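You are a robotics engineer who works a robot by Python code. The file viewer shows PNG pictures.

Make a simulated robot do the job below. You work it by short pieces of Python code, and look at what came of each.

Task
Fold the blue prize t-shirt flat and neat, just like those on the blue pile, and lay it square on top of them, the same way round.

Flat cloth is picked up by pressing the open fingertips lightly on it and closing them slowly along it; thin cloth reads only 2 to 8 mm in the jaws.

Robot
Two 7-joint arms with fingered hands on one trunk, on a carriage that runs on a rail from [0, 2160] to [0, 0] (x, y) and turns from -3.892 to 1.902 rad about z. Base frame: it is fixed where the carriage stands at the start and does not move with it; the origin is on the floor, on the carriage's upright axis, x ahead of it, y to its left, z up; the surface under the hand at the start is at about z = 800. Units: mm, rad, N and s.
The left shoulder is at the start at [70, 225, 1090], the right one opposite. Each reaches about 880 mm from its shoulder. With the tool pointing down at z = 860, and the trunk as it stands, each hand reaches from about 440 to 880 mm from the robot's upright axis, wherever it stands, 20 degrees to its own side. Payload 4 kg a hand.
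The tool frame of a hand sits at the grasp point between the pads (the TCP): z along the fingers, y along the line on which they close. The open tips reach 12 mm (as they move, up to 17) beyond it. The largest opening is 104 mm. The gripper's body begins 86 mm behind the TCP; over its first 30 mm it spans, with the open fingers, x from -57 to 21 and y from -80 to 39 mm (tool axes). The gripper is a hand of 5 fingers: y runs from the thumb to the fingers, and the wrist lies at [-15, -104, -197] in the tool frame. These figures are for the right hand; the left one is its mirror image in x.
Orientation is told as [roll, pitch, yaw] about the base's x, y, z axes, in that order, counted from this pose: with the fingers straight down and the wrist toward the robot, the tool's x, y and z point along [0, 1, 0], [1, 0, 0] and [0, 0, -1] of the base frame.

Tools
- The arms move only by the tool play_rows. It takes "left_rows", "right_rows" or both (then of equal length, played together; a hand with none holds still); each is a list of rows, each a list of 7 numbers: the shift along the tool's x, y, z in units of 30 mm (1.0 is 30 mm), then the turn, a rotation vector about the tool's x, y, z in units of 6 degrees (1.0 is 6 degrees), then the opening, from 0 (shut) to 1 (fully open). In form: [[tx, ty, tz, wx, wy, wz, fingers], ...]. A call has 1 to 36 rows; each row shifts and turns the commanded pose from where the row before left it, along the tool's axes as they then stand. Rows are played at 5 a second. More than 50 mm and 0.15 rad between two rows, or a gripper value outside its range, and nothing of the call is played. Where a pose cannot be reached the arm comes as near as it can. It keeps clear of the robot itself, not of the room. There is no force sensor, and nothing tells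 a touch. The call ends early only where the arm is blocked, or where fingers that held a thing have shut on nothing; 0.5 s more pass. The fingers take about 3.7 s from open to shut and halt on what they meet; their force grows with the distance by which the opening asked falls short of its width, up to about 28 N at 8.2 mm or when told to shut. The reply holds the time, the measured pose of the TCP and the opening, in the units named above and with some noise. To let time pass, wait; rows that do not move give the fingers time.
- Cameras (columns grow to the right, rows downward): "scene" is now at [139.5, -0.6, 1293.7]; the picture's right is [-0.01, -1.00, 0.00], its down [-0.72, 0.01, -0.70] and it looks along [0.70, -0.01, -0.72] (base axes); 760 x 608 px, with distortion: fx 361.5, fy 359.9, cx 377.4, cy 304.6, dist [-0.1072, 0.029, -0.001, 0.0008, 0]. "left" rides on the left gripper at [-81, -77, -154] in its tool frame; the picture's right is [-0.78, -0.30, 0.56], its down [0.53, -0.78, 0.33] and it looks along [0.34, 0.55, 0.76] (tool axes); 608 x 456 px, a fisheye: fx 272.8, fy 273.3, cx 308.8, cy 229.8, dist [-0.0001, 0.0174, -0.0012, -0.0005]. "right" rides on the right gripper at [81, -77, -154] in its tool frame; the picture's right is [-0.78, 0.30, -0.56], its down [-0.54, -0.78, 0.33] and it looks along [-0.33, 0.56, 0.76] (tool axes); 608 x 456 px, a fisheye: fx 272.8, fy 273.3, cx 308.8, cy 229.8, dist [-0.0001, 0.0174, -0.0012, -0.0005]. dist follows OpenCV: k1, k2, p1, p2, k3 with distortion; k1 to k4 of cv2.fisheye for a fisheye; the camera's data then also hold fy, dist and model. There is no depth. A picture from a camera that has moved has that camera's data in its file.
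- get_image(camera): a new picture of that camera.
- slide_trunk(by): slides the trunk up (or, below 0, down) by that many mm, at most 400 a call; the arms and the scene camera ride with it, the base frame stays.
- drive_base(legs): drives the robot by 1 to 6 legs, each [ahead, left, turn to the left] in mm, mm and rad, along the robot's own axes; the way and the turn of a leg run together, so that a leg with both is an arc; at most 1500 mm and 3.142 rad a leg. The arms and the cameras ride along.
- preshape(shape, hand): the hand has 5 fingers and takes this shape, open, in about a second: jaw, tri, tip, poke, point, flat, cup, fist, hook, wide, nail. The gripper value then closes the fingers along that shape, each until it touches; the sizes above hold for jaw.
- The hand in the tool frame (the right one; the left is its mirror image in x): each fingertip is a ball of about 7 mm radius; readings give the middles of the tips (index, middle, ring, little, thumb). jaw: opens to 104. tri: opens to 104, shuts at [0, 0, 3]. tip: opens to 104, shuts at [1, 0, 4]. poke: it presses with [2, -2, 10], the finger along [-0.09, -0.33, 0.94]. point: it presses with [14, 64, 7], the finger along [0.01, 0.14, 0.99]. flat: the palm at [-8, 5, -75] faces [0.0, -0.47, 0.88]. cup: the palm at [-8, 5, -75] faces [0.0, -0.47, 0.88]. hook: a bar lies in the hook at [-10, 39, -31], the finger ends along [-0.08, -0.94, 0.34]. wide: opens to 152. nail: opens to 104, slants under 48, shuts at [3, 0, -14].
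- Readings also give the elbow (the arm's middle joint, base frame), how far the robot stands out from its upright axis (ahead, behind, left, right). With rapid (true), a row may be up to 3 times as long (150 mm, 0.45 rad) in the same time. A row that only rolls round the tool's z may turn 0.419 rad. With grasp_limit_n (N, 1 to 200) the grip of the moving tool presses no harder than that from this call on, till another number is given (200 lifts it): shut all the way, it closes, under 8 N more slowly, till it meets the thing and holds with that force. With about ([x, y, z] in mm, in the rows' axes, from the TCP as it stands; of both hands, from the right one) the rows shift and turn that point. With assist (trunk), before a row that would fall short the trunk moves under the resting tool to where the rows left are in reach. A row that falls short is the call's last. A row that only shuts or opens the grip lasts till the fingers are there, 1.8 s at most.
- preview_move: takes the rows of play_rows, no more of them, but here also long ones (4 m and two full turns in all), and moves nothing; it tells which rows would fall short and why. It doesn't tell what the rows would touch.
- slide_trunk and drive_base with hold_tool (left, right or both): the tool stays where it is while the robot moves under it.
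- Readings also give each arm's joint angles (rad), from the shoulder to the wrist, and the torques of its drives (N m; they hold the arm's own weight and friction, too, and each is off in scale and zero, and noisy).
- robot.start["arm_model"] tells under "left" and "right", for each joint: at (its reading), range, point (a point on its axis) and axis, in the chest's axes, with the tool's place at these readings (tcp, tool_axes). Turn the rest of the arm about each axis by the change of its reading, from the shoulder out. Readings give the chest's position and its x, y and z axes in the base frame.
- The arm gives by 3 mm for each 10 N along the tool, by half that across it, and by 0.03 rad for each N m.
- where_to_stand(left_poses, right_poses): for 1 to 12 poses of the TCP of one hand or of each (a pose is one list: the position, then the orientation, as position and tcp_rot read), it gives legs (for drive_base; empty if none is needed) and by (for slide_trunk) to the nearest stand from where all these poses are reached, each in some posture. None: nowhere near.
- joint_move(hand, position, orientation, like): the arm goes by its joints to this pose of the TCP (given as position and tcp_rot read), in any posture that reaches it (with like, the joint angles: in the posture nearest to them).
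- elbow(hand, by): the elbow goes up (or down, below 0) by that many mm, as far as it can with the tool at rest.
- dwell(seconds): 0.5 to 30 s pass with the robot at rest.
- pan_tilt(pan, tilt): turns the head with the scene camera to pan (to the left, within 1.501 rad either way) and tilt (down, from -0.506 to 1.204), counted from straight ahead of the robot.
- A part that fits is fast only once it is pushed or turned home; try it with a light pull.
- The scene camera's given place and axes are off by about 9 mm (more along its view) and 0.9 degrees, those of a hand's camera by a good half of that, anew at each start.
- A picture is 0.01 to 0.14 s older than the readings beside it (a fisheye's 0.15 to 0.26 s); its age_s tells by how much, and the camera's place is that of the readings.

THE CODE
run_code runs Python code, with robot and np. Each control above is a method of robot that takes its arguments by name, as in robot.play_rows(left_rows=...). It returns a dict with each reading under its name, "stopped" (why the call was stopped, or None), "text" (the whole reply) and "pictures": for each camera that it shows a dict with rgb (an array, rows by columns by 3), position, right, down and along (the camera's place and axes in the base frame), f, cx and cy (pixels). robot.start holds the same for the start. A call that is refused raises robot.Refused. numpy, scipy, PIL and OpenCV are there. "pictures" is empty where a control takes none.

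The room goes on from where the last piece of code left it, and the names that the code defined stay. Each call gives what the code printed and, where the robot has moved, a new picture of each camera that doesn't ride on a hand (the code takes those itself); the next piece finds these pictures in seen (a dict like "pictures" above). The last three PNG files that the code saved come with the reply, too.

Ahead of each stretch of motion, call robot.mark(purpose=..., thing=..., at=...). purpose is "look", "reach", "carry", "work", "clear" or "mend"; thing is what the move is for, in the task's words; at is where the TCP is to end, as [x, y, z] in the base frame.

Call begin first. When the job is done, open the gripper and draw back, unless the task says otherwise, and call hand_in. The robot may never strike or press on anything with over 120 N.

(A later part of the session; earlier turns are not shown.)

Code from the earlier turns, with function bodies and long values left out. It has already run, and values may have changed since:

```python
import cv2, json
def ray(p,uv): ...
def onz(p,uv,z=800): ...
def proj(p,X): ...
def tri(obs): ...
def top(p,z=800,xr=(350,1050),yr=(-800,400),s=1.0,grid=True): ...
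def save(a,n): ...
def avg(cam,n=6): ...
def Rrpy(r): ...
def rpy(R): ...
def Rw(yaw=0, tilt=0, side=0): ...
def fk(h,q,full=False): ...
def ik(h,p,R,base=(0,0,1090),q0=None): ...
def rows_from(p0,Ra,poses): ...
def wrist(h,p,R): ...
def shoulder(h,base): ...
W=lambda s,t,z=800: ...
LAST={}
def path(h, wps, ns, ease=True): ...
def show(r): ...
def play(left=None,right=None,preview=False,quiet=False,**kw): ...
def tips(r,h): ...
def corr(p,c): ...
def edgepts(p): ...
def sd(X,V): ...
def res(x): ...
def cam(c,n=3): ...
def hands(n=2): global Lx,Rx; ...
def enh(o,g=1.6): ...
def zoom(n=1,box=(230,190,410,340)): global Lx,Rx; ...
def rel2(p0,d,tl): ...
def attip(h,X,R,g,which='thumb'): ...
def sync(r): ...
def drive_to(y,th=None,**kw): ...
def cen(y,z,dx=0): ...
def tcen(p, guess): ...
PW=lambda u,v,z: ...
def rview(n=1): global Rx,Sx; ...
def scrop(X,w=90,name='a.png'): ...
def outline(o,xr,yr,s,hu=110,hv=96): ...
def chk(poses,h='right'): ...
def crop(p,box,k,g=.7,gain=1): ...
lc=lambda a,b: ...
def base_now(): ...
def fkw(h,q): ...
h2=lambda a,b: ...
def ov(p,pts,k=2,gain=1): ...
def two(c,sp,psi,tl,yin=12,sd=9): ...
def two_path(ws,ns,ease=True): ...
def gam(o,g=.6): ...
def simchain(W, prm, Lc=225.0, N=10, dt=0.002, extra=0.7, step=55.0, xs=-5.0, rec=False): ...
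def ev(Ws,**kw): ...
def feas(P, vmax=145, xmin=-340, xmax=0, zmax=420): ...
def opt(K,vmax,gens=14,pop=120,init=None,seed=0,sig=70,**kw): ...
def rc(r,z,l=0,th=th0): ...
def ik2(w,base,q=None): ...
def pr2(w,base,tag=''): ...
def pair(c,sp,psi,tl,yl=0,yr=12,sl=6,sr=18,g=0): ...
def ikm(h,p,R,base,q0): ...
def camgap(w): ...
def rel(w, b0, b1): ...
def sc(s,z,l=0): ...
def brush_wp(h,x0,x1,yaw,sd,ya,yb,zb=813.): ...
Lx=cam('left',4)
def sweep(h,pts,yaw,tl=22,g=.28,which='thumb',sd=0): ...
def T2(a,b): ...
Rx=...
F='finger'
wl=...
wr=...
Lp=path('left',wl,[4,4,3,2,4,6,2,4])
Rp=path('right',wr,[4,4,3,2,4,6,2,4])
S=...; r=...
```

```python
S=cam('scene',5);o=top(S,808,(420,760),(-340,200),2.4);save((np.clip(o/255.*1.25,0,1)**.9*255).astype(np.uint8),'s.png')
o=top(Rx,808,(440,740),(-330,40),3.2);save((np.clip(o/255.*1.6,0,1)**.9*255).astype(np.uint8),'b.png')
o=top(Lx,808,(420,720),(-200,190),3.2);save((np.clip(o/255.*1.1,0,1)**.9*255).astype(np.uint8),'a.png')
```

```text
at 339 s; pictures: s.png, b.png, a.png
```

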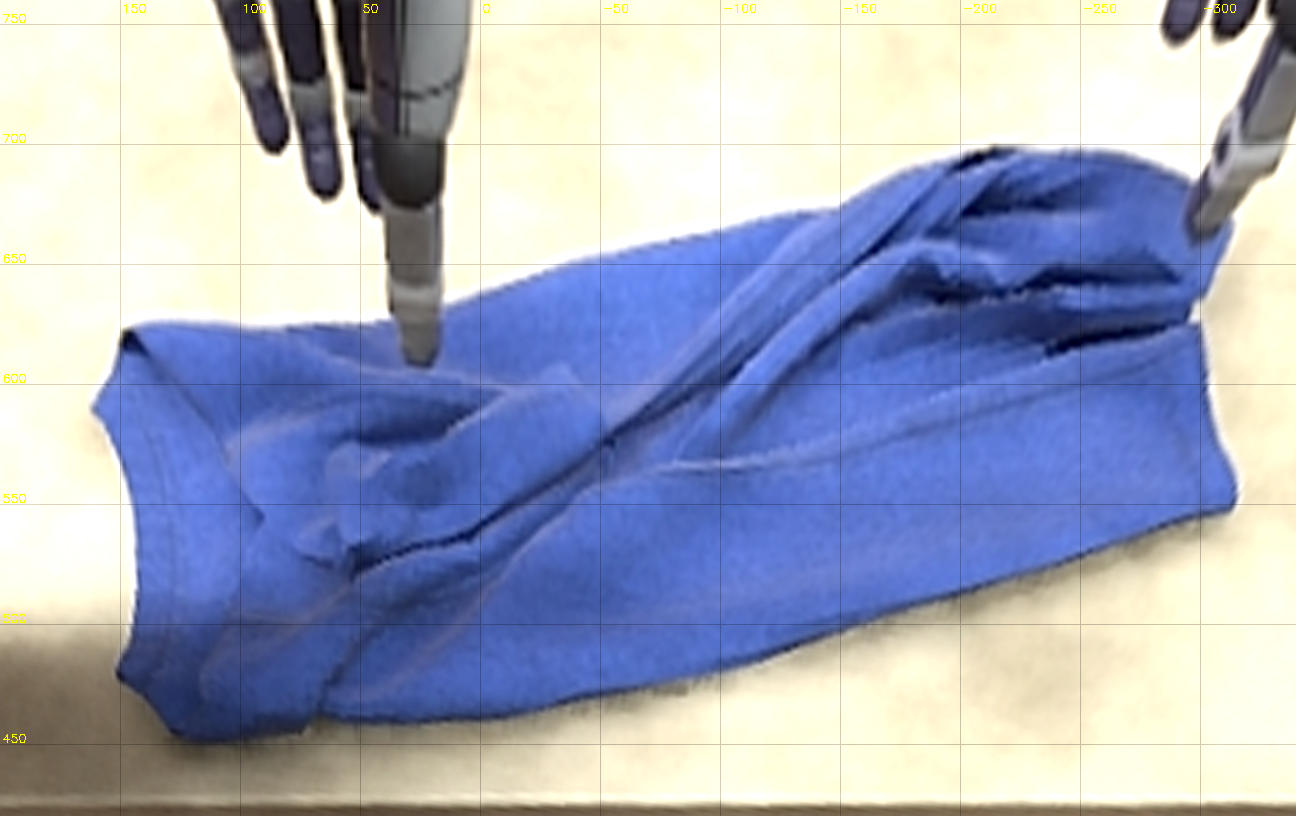

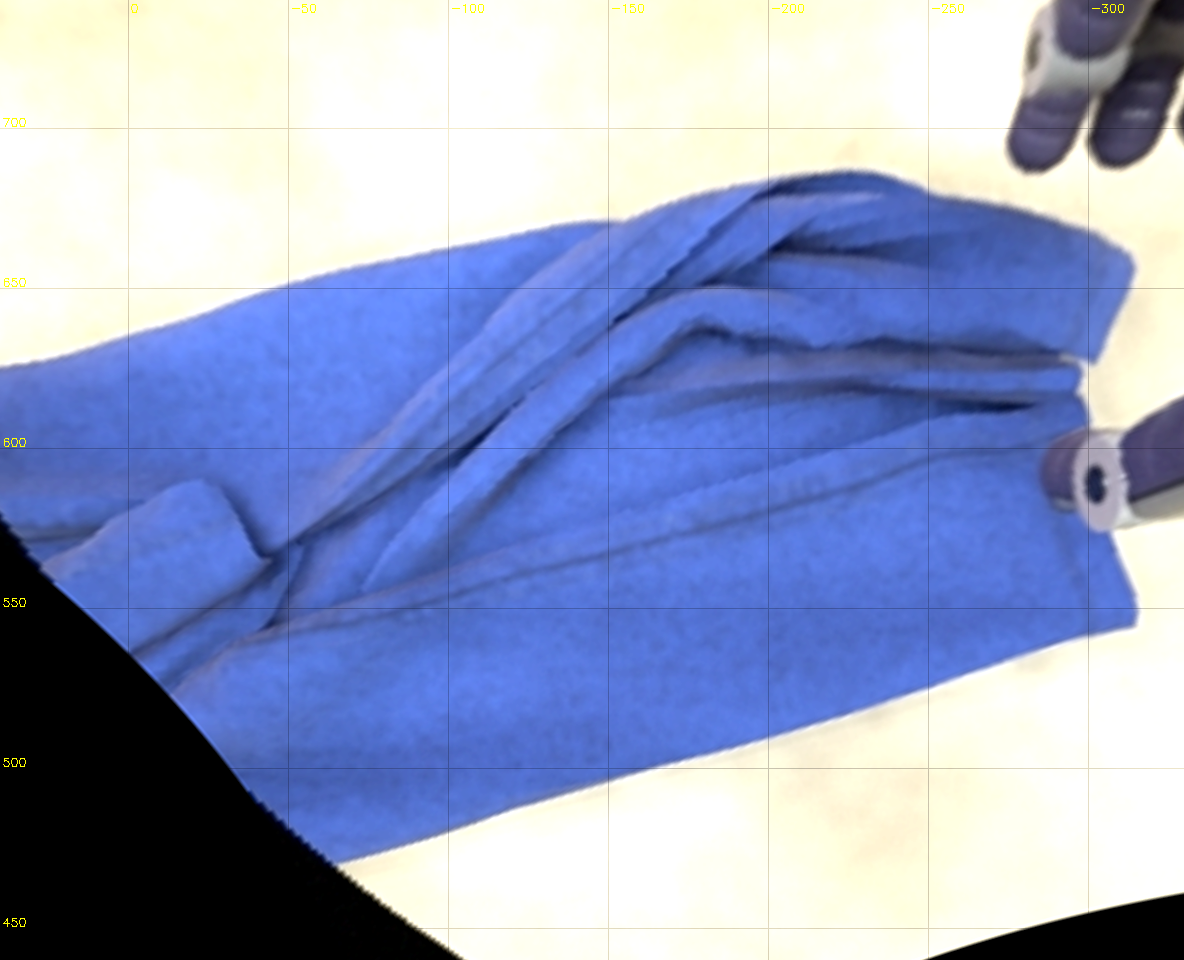

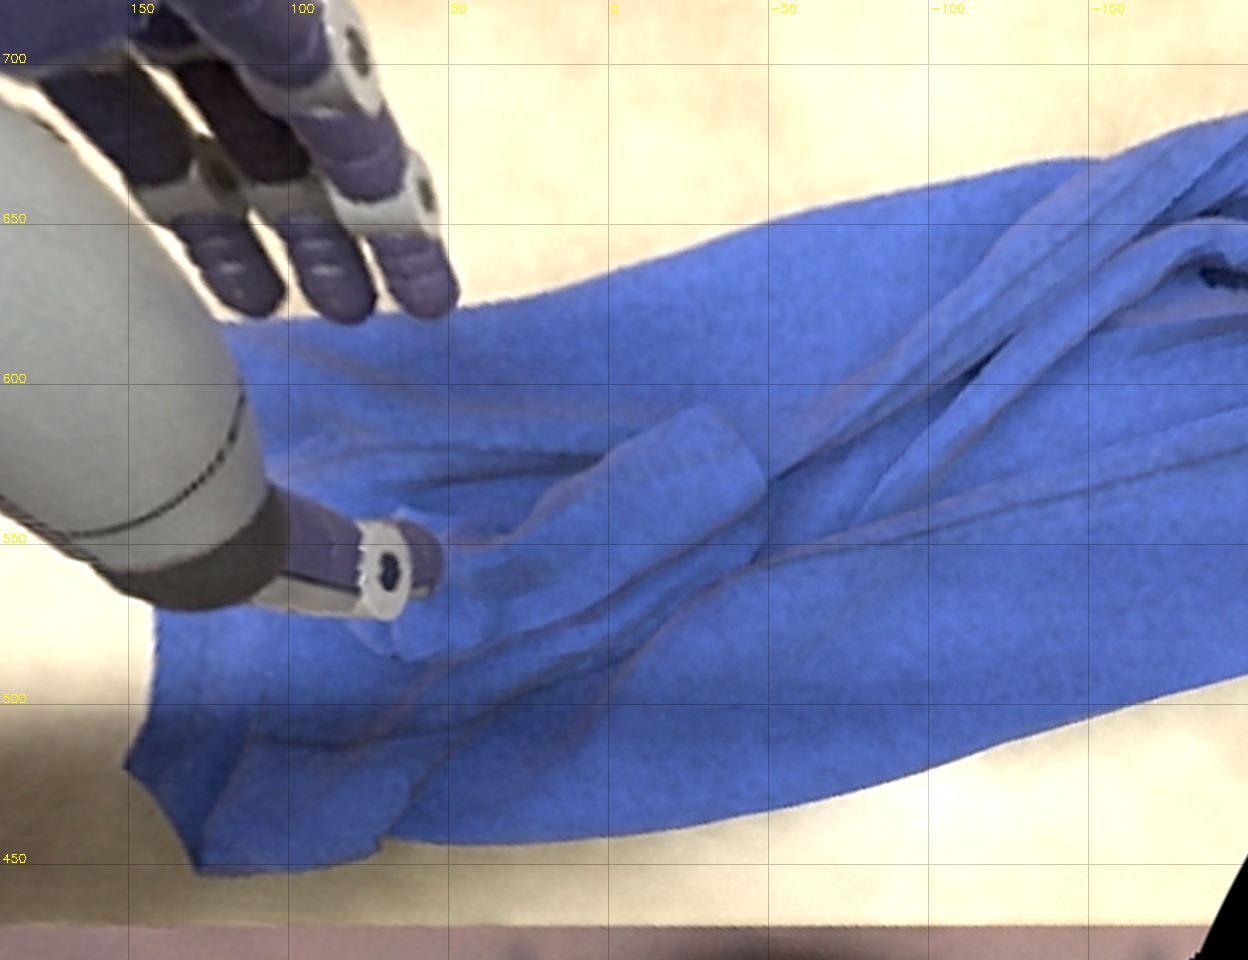

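```python
print(LAST['r']['left_fingertips'],LAST['r']['right_fingertips'])
def ncc_height(P1,P2,xr,yr,zs=np.arange(798,846,2.),s=1.0,win=13):
    best=None;sc=[]
    for z in zs:
        a=top(P1,z,xr,yr,s,False).astype(np.float32).sum(2);b=top(P2,z,xr,yr,s,False).astype(np.float32).sum(2)
        f=lambda x:cv2.GaussianBlur(x,(0,0),win/2.5)
        a=np.log(cv2.GaussianBlur(a,(0,0),1.2)+20);b=np.log(cv2.GaussianBlur(b,(0,0),1.2)+20);a-=f(a);b-=f(b)
        sc.append(f(a*b)/np.sqrt(f(a*a)*f(b*b)+1e-10))
    sc=np.array(sc);return zs[sc.argmax(0)],sc.max(0)
def hmap(P1,P2,xr,yr,name='s.png',k=3,th=.5,step=25,**kw):
    Z,C=ncc_height(P1,P2,xr,yr,**kw);o=top(P1,812,xr,yr,k);o=(np.clip(o/255.*1.2,0,1)**.9*255).astype(np.uint8)
    for i in range(step//2,Z.shape[0],step):
        for j in range(step//2,Z.shape[1],step):
            c=C[max(0,i-4):i+5,max(0,j-4):j+5];z=Z[max(0,i-4):i+5,max(0,j-4):j+5]
            if c.max()>th and np.median(c)>th: cv2.putText(o,str(int(np.median(z))-800),(j*k-10,i*k+5),0,.55,(255,255,0),2)
    save(o,name);return Z,C
S=cam('scene',6);hands(5)
hmap(Rx,Lx,(440,720),(-330,60),'a.png',step=18);hmap(Lx,S,(440,720),(-200,170),'b.png',step=18);
```

```text
[[-6.4, 27.5, 4.3], [10.9, 29.0, 3.0], [28.1, 29.4, 0.6], [42.8, 30.8, -12.1], [0.1, -29.4, 3.2]] [[5.7, 37.6, 4.3], [-10.3, 38.7, 4.2], [-26.6, 37.4, 0.0], [-42.5, 40.8, -12.3], [0.1, -35.5, 3.2]]
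at 339 s; pictures: a.png, b.png
```

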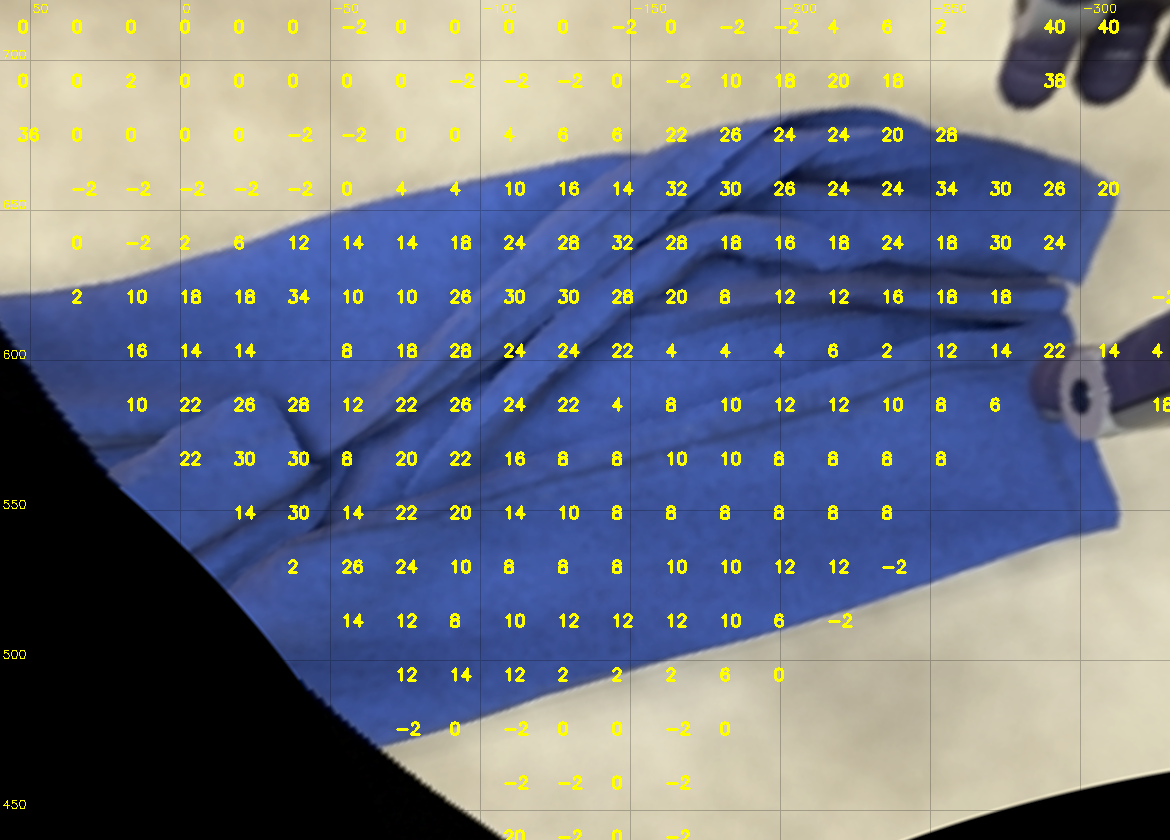

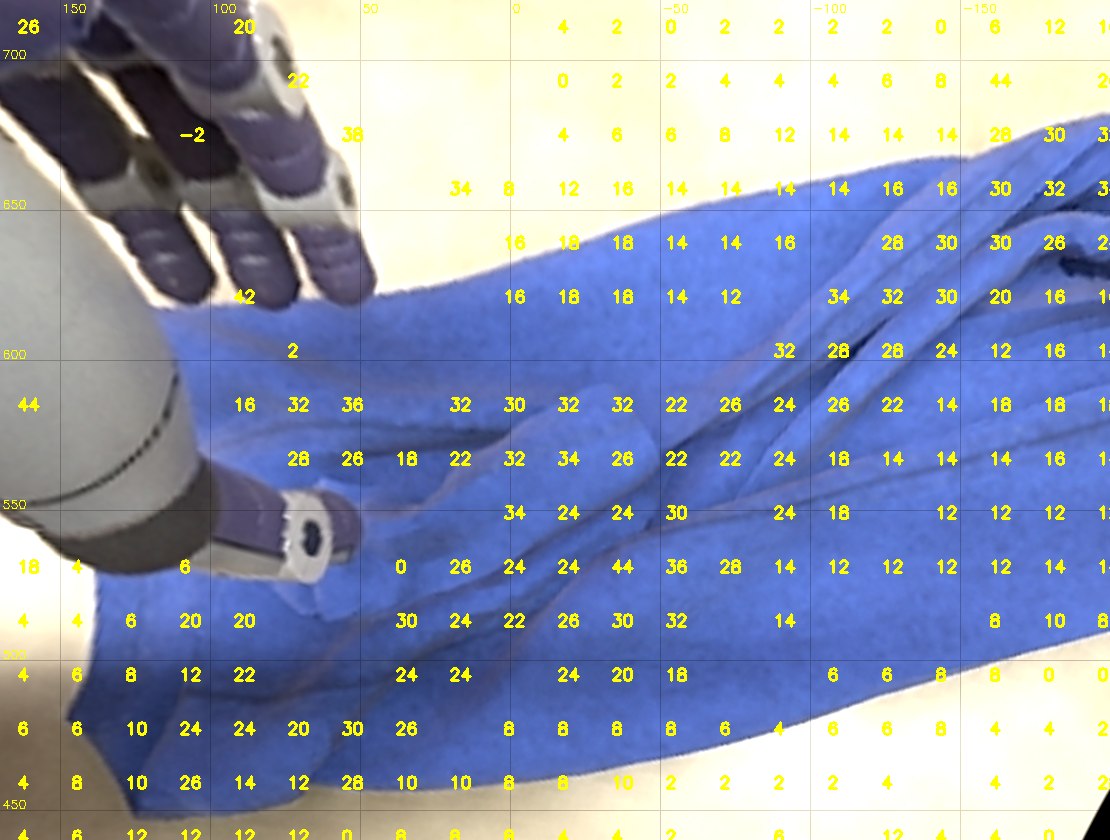

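```python
robot.mark(purpose='mend',thing='far hem corner of the blue prize t-shirt',at=[647,-268,823])
RA=Rw(-62,28,-8);pa=np.array([540,-175,814.5])
RR=Rw(5,-5,8);pr=np.array([647,-266,824.])
Lp=path('left',[([548,-90,885],Rw(-35,14,-4),.15),(pa+[0,3,28],RA,0),(pa,RA,0)],[6,6,4])
Rp=path('right',[(pr+[0,-3,50],RR,.4),(pr+[0,0,25],RR,.39),(pr,RR,.39)],[6,6,4])
gs=np.linspace(.39,0,9)[1:].tolist()+[0]
Rp+=[(pr+[0,0,-2*i/8],Rw(5,-5+5*i/8,8),g) for i,g in enumerate(gs)]
Rp+=[(pr+[10*i,0,-2+11*i],Rw(5,0,8),0) for i in (.6,1.6,2.7,3.8,4.5)]
Lp+=[Lp[-1]]*(len(Rp)-len(Lp))
print(min(camgap((a,b)) for a,b in zip(Lp,Rp)),attip('left',[0,0,0],RA,0)[0])
r=play(Lp,Rp,preview=True)
```

```text
115.20063109147625 [ 2.82276277 -4.41950579  6.14410114]
left_rows 30 max mm 21.4 max rad 0.143
right_rows 30 max mm 16.4 max rad 0.03
every row is in reach
at 339 s; pictures: scene
```

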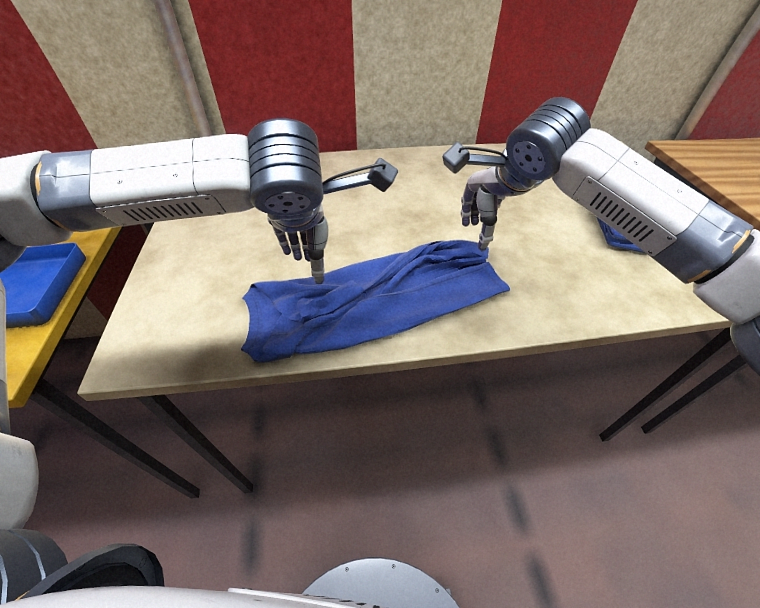

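```python
pa=np.array([540,-175,816.5])
Lp=path('left',[([548,-90,885],Rw(-35,14,-4),.15),(pa+[0,3,28],RA,0),(pa,RA,0)],[6,6,4]);Lp+=[Lp[-1]]*(len(Rp)-len(Lp))
r=play(Lp,Rp,grasp_limit_n=14)
hands(2);S=cam('scene',3);save(top(S,808,(420,800),(-340,200),2.2),'s.png')
```

```text
left [ 540.3 -175.3  816.4] err [ 0.3 -0.3 -0.1] rot [-0.     0.     0.002] open 0.0 q [1.332, 0.752, -1.674, 1.887, 0.473, -0.367, 1.073]
right [ 691.8 -266.1  872.2] err [-0.2 -0.1  0.7] rot [ 0.001  0.002 -0.001] open 7.0 q [1.391, 0.237, -1.18, 0.949, 1.192, -1.087, 0.281]
t 345.9 stopped None chest [-0.1, 4.2, 1069.2] [3.8, 6.7, -0.334]
at 346 s; pictures: scene, a.png, b.png, s.png
```

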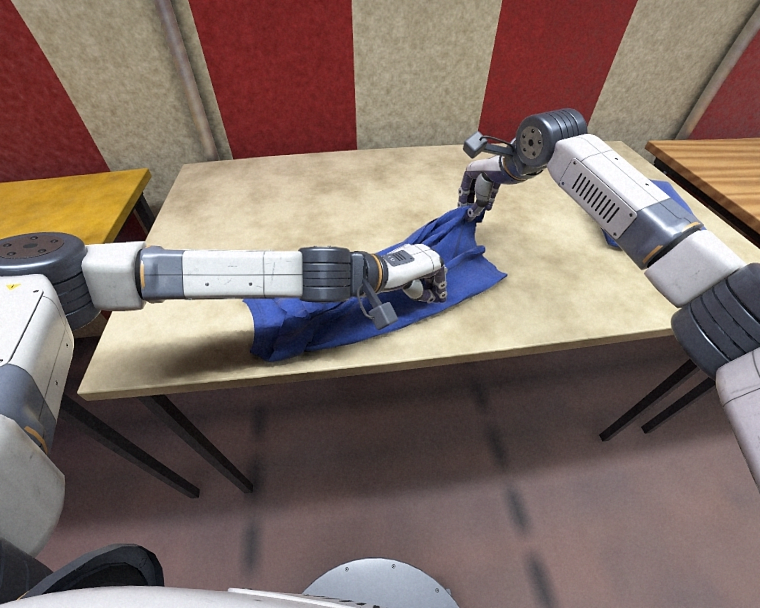

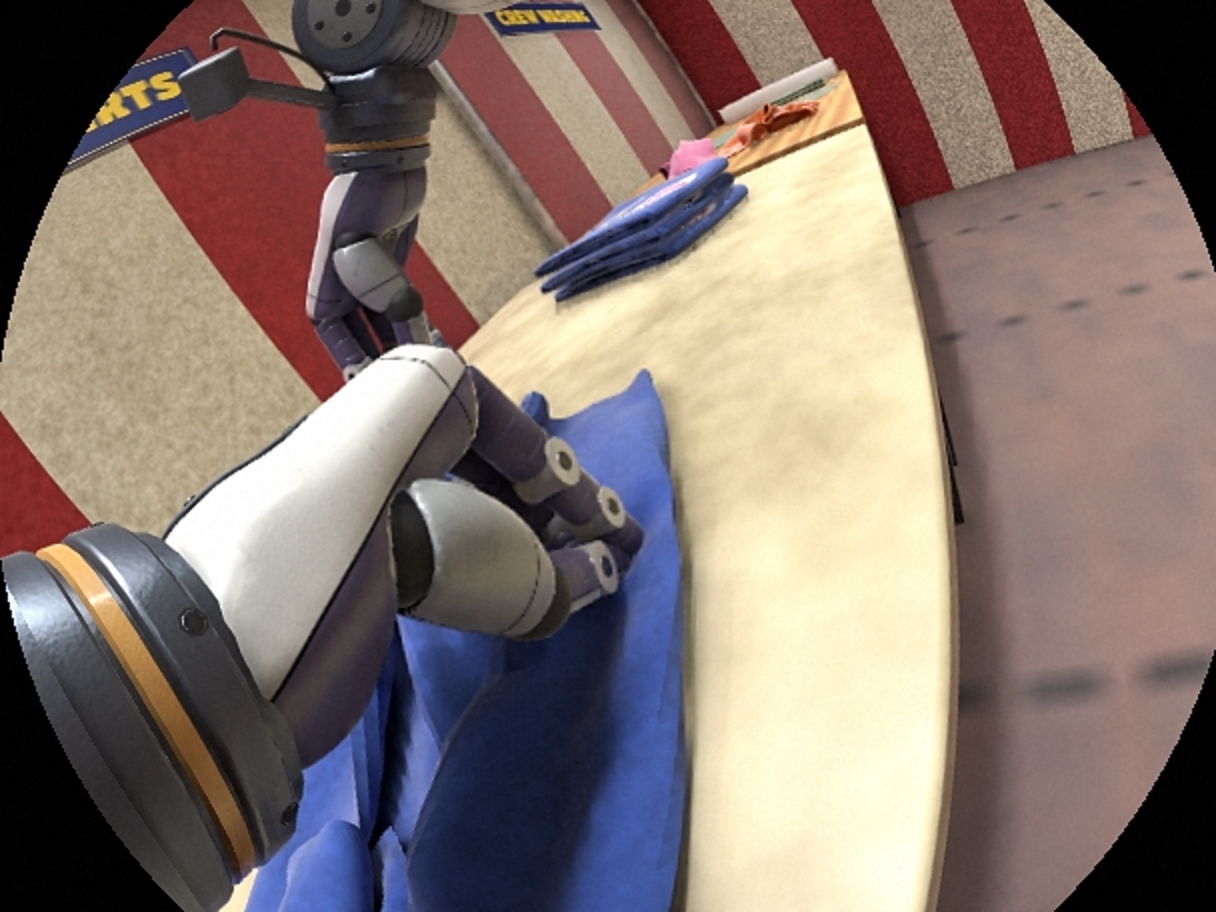

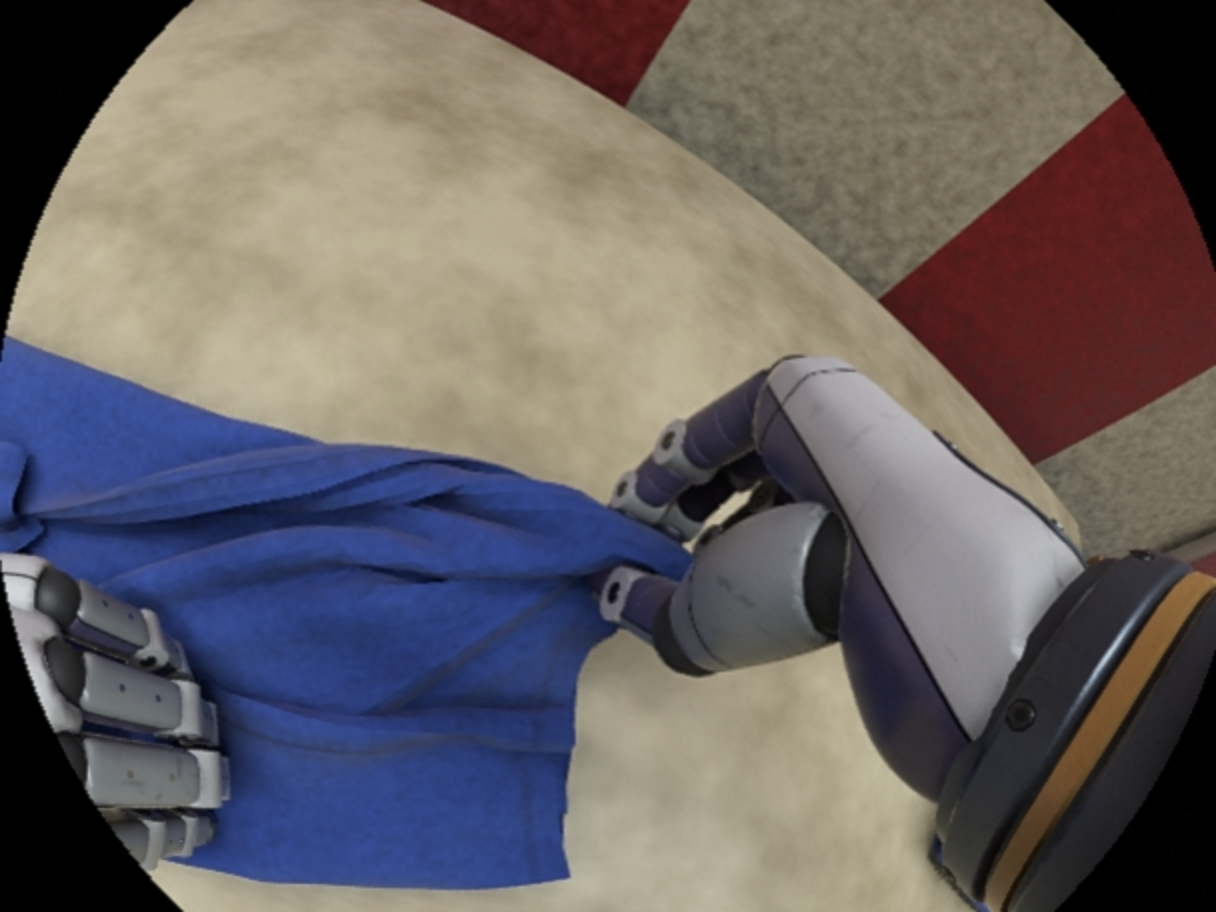

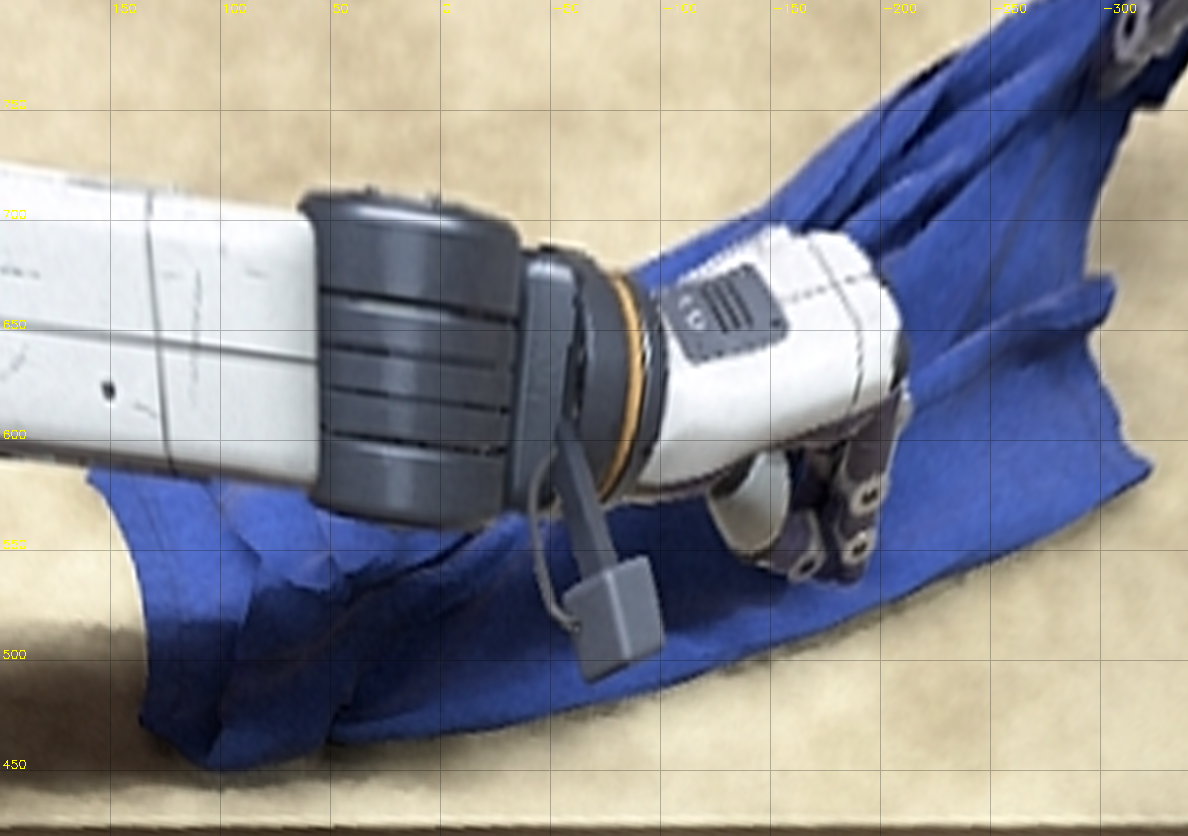

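```python
robot.mark(purpose='mend',thing='near fold of the blue prize t-shirt',at=[470,90,880])
Rp=path('right',[([715,-266,845],Rw(5,4,6),.05),([722,-266,845],Rw(5,6,6),.35),([722,-266,868],Rw(5,6,6),.42)],[3,4,2])
Lp=[(pa,RA,0)]*5+path('left',[(pa+[0,8,40],Rw(-56,24,-7),.15)],[4])
r=play(Lp,Rp)
r=robot.slide_trunk(by=100);sync(r)
Lp=path('left',[([510,-40,935],Rw(-25,14,-3),.4),([472,88,890],Rw(6,8,0),.44)],[5,6]);Rp=path('right',[([600,-272,890],Rw(22,6,0),.44)],[11])
r=play(Lp,Rp,preview=True)
if 'every row' in r['text']:
    r=play(Lp,Rp)
    S=cam('scene',5);hands(4)
    hmap(Lx,S,(420,660),(-60,180),'a.png',step=15,k=4);hmap(Rx,S,(520,780),(-350,-110),'b.png',step=15,k=4)
```

```text
left [ 540.1 -167.6  856. ] err [ 0.1 -0.6 -0.5] rot [-0.004  0.002 -0.   ] open 16.5 q [1.468, 0.754, -1.691, 1.981, 0.574, -0.578, 1.138]
right [ 721.9 -266.4  868.6] err [-0.1 -0.4  0.6] rot [ 0.003 -0.003  0.002] open 43.2 q [1.375, 0.195, -1.171, 0.883, 1.127, -0.962, 0.244]
t 348.5 stopped None chest [-0.0, 4.2, 1068.6] [3.9, 6.7, -0.334]
left [ 540.2 -167.8  955.3] err [0. 0. 0.] rot [0. 0. 0.] open 16.8 q [1.48, 0.754, -1.702, 1.983, 0.574, -0.576, 1.147]
right [ 722.4 -266.6  967.3] err [0. 0. 0.] rot [0. 0. 0.] open 43.2 q [1.393, 0.201, -1.206, 0.881, 1.155, -0.949, 0.251]
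t 350.3 stopped None chest [0.4, 4.0, 1166.4] [3.9, 6.7, -0.334]
left_rows 11 max mm 31.2 max rad 0.138
right_rows 11 max mm 15.2 max rad 0.032
every row is in reach
left [471.3  89.  891.8] err [-0.7  1.   1.8] rot [ 0.007 -0.003  0.001] open 45.2 q [1.285, 1.031, -1.702, 2.505, 0.443, -1.761, 1.904]
right [ 599.2 -271.9  891.3] err [-0.8  0.1  1.3] rot [ 0.001  0.005 -0.007] open 44.7 q [1.18, 0.552, -1.25, 1.475, 1.108, -0.904, 0.187]
t 353.0 stopped None chest [-0.1, 4.1, 1168.8] [3.8, 6.7, -0.334]
at 353 s; pictures: scene, a.png, b.png
```

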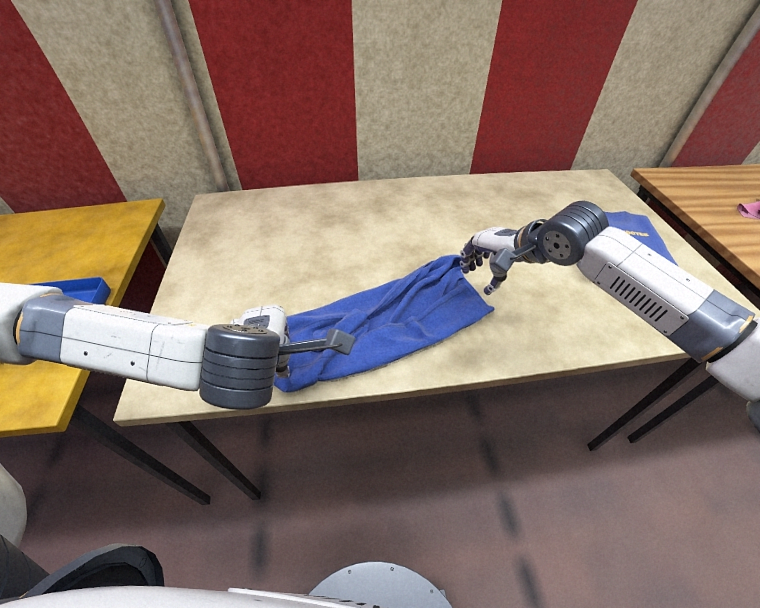

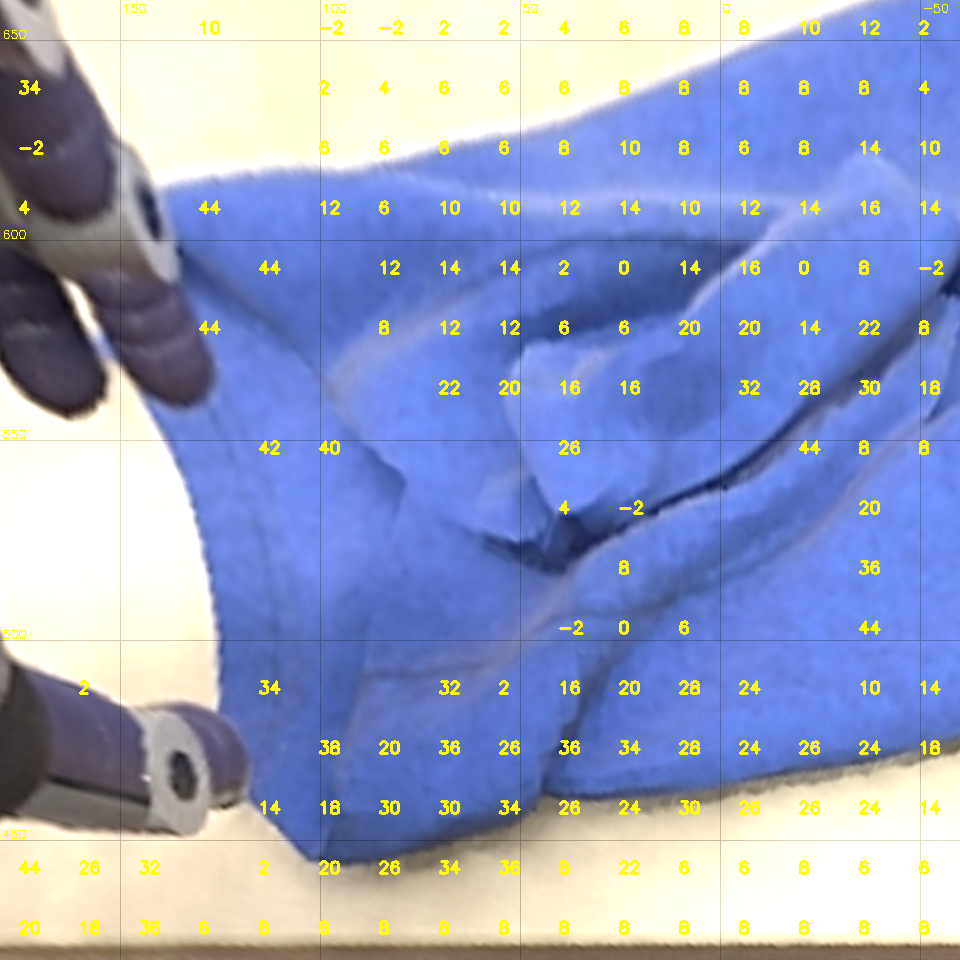

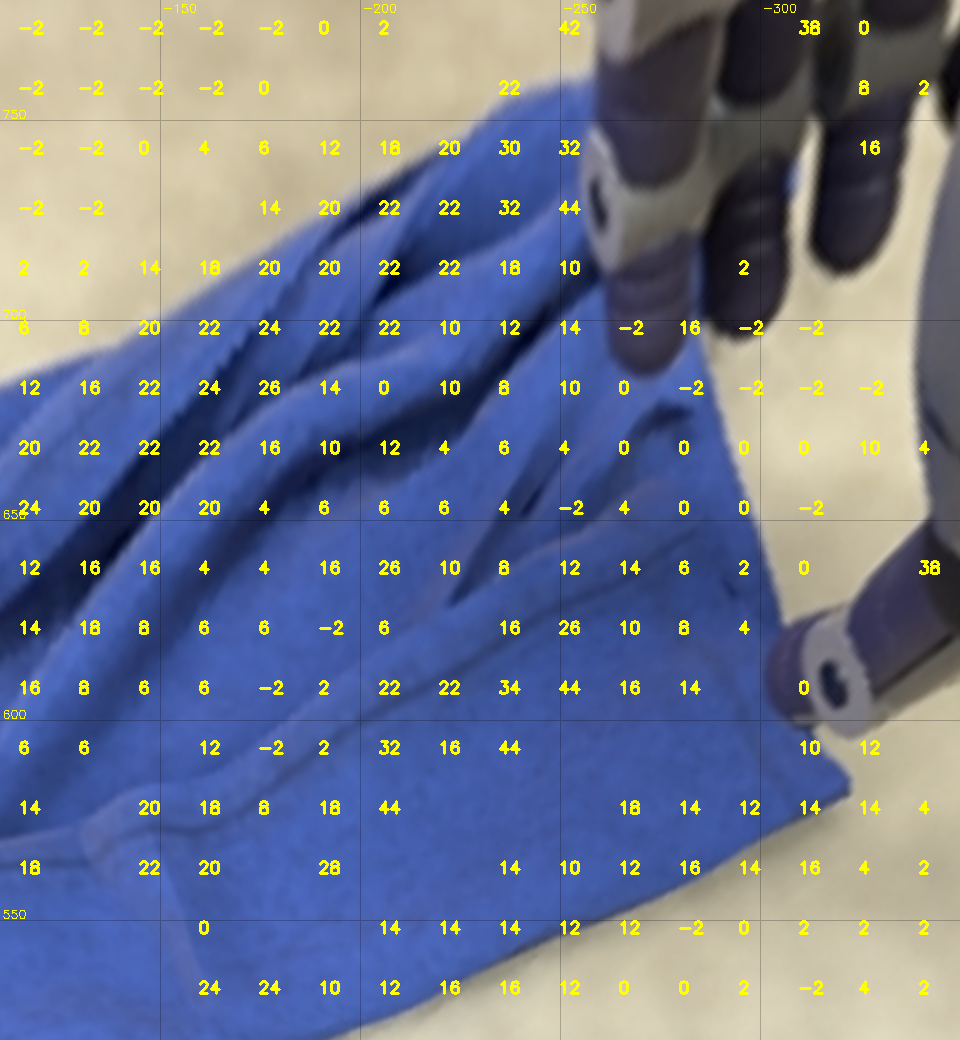

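```python
def scoop(h,E,yaw,outer,zo,zi,din=42,dout=12,sd=0,shift=12,dt=8,n=9,lift=0):
    # E: edge point (x,y); outer: 'thumb' or 'finger'; zo, zi: tip centre heights
    a=np.radians(yaw);f=np.array([np.cos(a),np.sin(a),0]);sg=1 if outer=='thumb' else -1
    w=din+dout;g=(w-15)/104;tl=sg*np.degrees(np.arcsin((zi-zo)/w))+1
    R=Rw(yaw,tl,sd);O=np.array([E[0],E[1],zo])-sg*dout*f
    p0=attip(h,O,R,g,outer)[0];out=[]
    for i in range(1,n+1):
        s=i/n;gi=g*(1-s);Ri=Rw(yaw,tl+sg*dt*s,sd);Oi=O+sg*f*(w/2-7.5+shift)*s+[0,0,lift*s*s]
        out.append(attip(h,Oi,Ri,gi,outer))
    return (p0,R,g),out+[out[-1]]
l0,lc=scoop('left',(446,78),6,'thumb',808,816,din=42,dout=11,sd=-3)
r0,rc_=scoop('right',(569,-292),24,'thumb',808,812.5,din=42,dout=12,sd=2)
up=lambda w,d:(w[0]+np.array(d,float),w[1],w[2])
Lp=path('left',[up(l0,[0,0,25]),l0],[4,3])+lc+[up(lc[-1],[5*i,0,12*i]) for i in (.6,1.6,2.7,3.7,4.3)]
Rp=path('right',[up(r0,[0,0,25]),r0],[4,3])+rc_+[up(rc_[-1],[3*i,2*i,12*i]) for i in (.6,1.6,2.7,3.7,4.3)]
print(l0[0],lc[-1][0],r0[0],rc_[-1][0])
robot.mark(purpose='mend',thing='near fold of the blue prize t-shirt',at=lc[-1][0].round().tolist())
r=play(Lp,Rp,preview=True)
if 'every row' in r['text']:
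    r=play(Lp,Rp,grasp_limit_n=18);hands(2)
```

```text
[460.52225239  79.68422294 815.40980027] [472.07562626  80.89853147 813.13231353] [ 582.34450804 -286.17324899  813.70216181] [ 592.85868496 -281.49203583  812.69835793]
left_rows 22 max mm 17.0 max rad 0.018
right_rows 22 max mm 19.0 max rad 0.016
every row is in reach
left [492.7  81.6 867. ] err [-0.9  0.7  2.3] rot [0.001 0.002 0.001] open 6.1 q [1.196, 1.004, -1.81, 2.447, 0.113, -1.733, 1.979]
right [ 604.9 -272.4  866.1] err [-0.9  0.5  1.8] rot [-0.002  0.001 -0.   ] open 4.9 q [1.079, 0.585, -1.216, 1.459, 1.147, -0.702, 0.059]
t 357.9 stopped None chest [-0.1, 4.0, 1168.4] [3.9, 6.7, -0.334]
at 358 s; pictures: scene, a.png, b.png
```

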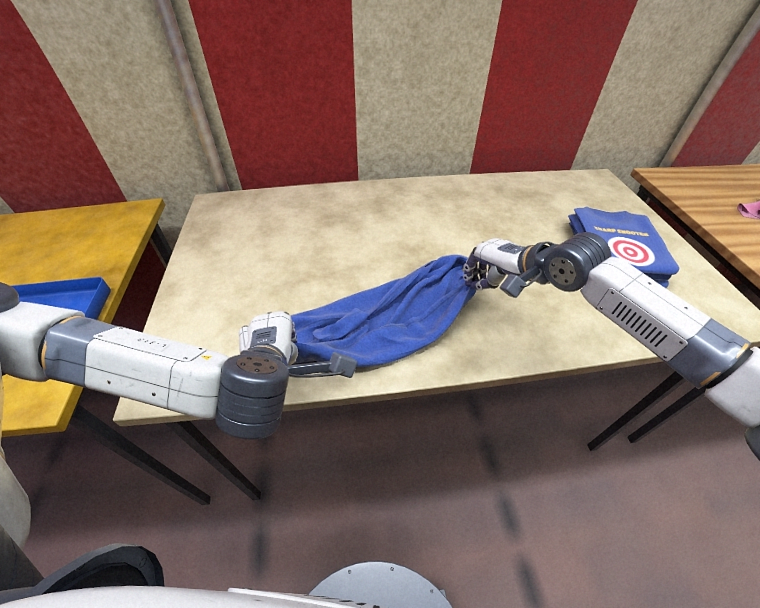

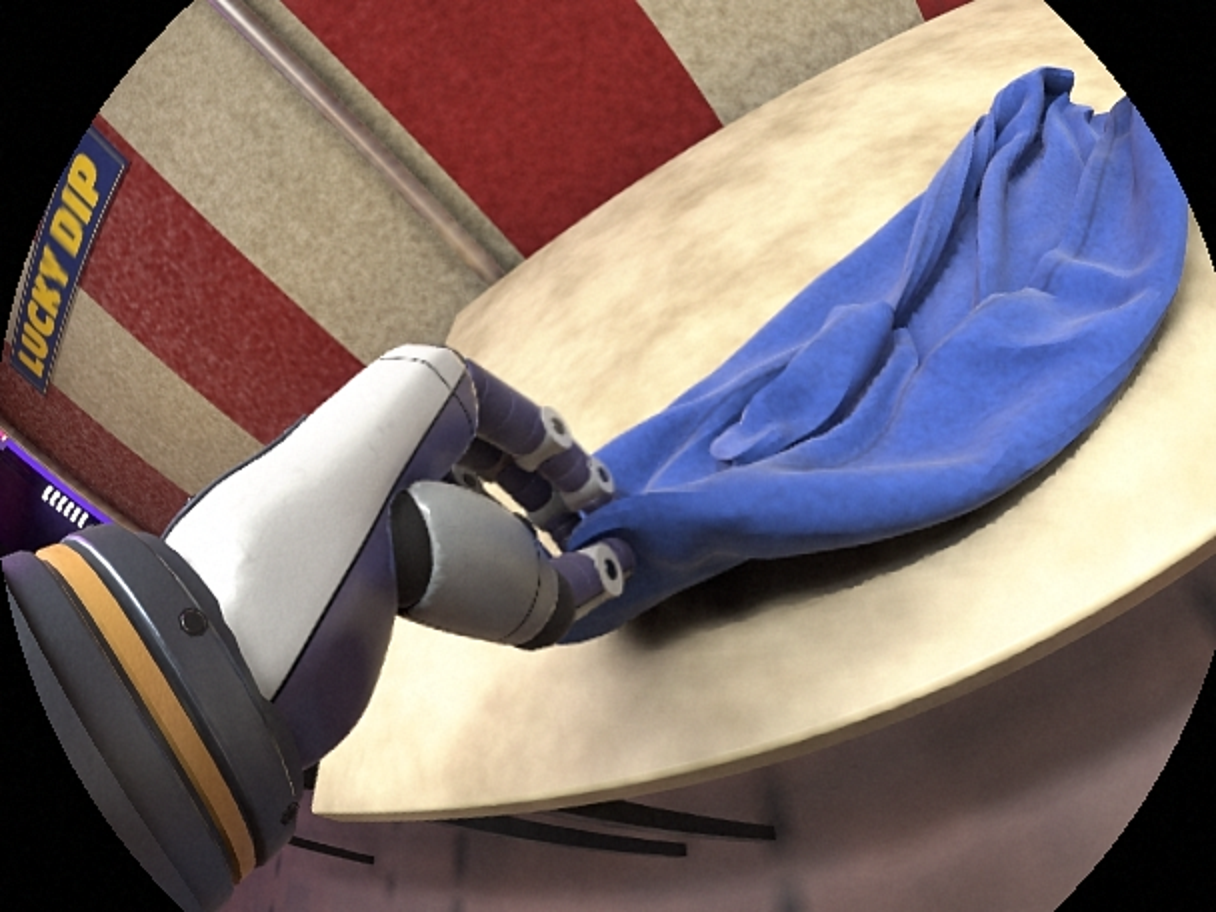

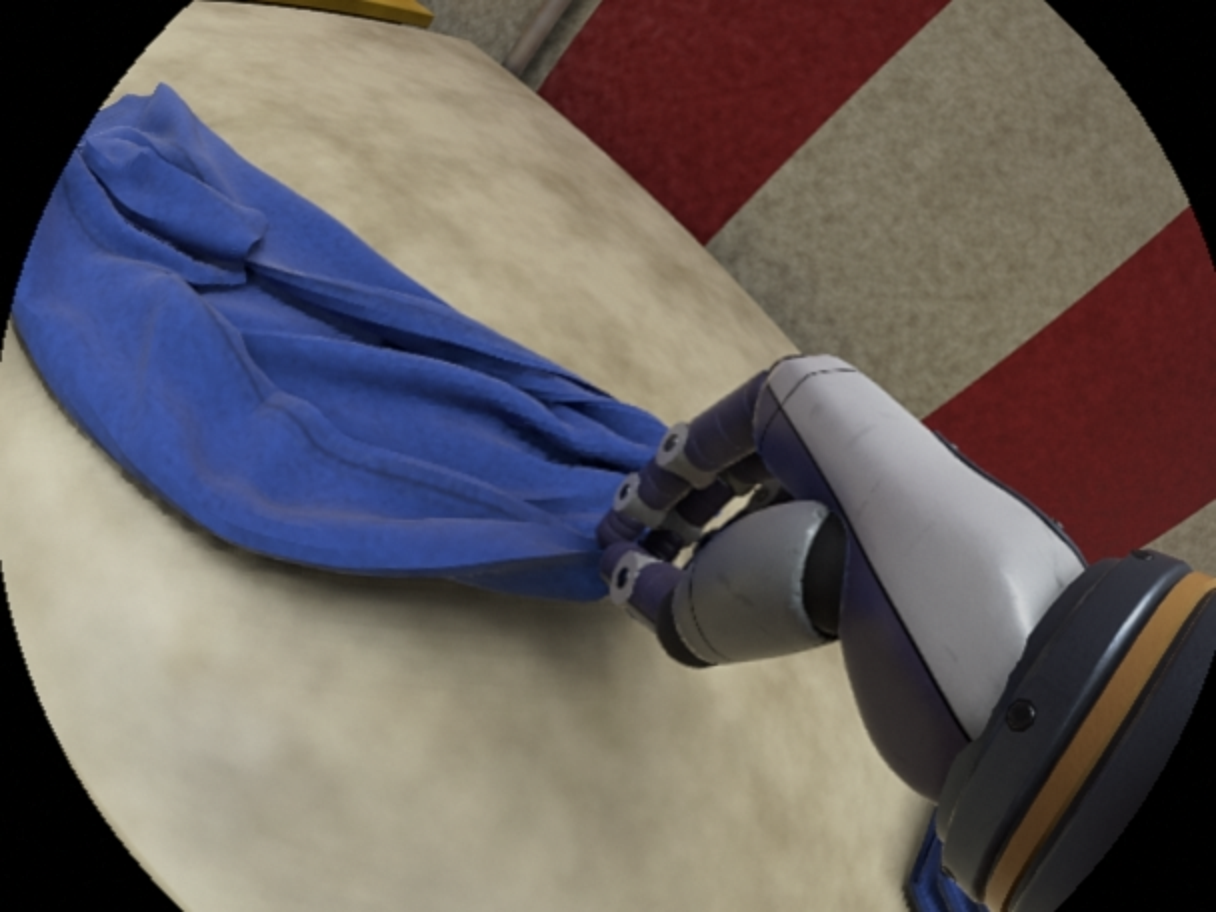

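```python
robot.mark(purpose='mend',thing='blue prize t-shirt',at=[815,-68,1190])
wl=[([600,100,1010],Rw(0,18,0),0),([835,128,1195],Rw(-8,26,0),0)]
wr=[([660,-280,1005],Rw(14,18,0),0),([795,-268,1190],Rw(0,28,0),0)]
Lp=path('left',wl,[6,8]);Rp=path('right',wr,[6,8])
print([round(np.linalg.norm(a[0]-b[0])) for a,b in zip(Lp,Rp)])
r=play(Lp,Rp,preview=True)
if 'every row' in r['text']:
    r=play(Lp,Rp);robot.pan_tilt(pan=0.22,tilt=0.7)
    hands(1)
```

```text
[373, 375, 378, 380, 383, 385, 386, 388, 390, 392, 393, 395, 397, 398]
left_rows 14 max mm 45.1 max rad 0.028
right_rows 14 max mm 33.8 max rad 0.042
every row is in reach
left [ 834.4  127.  1197.6] err [-0.6 -1.   2.6] rot [ 0.002 -0.004  0.001] open 5.2 q [1.784, 0.909, -1.417, 1.34, 0.949, -1.025, 0.723]
right [ 794.8 -268.3 1191.3] err [-0.2 -0.3  1.3] rot [-0.003  0.004  0.002] open 4.9 q [1.66, 0.042, -1.089, 0.663, 0.929, -0.84, 0.311]
t 361.7 stopped None chest [-0.0, 3.9, 1169.8] [3.9, 6.7, -0.334]
at 363 s; pictures: scene, a.png, b.png
```

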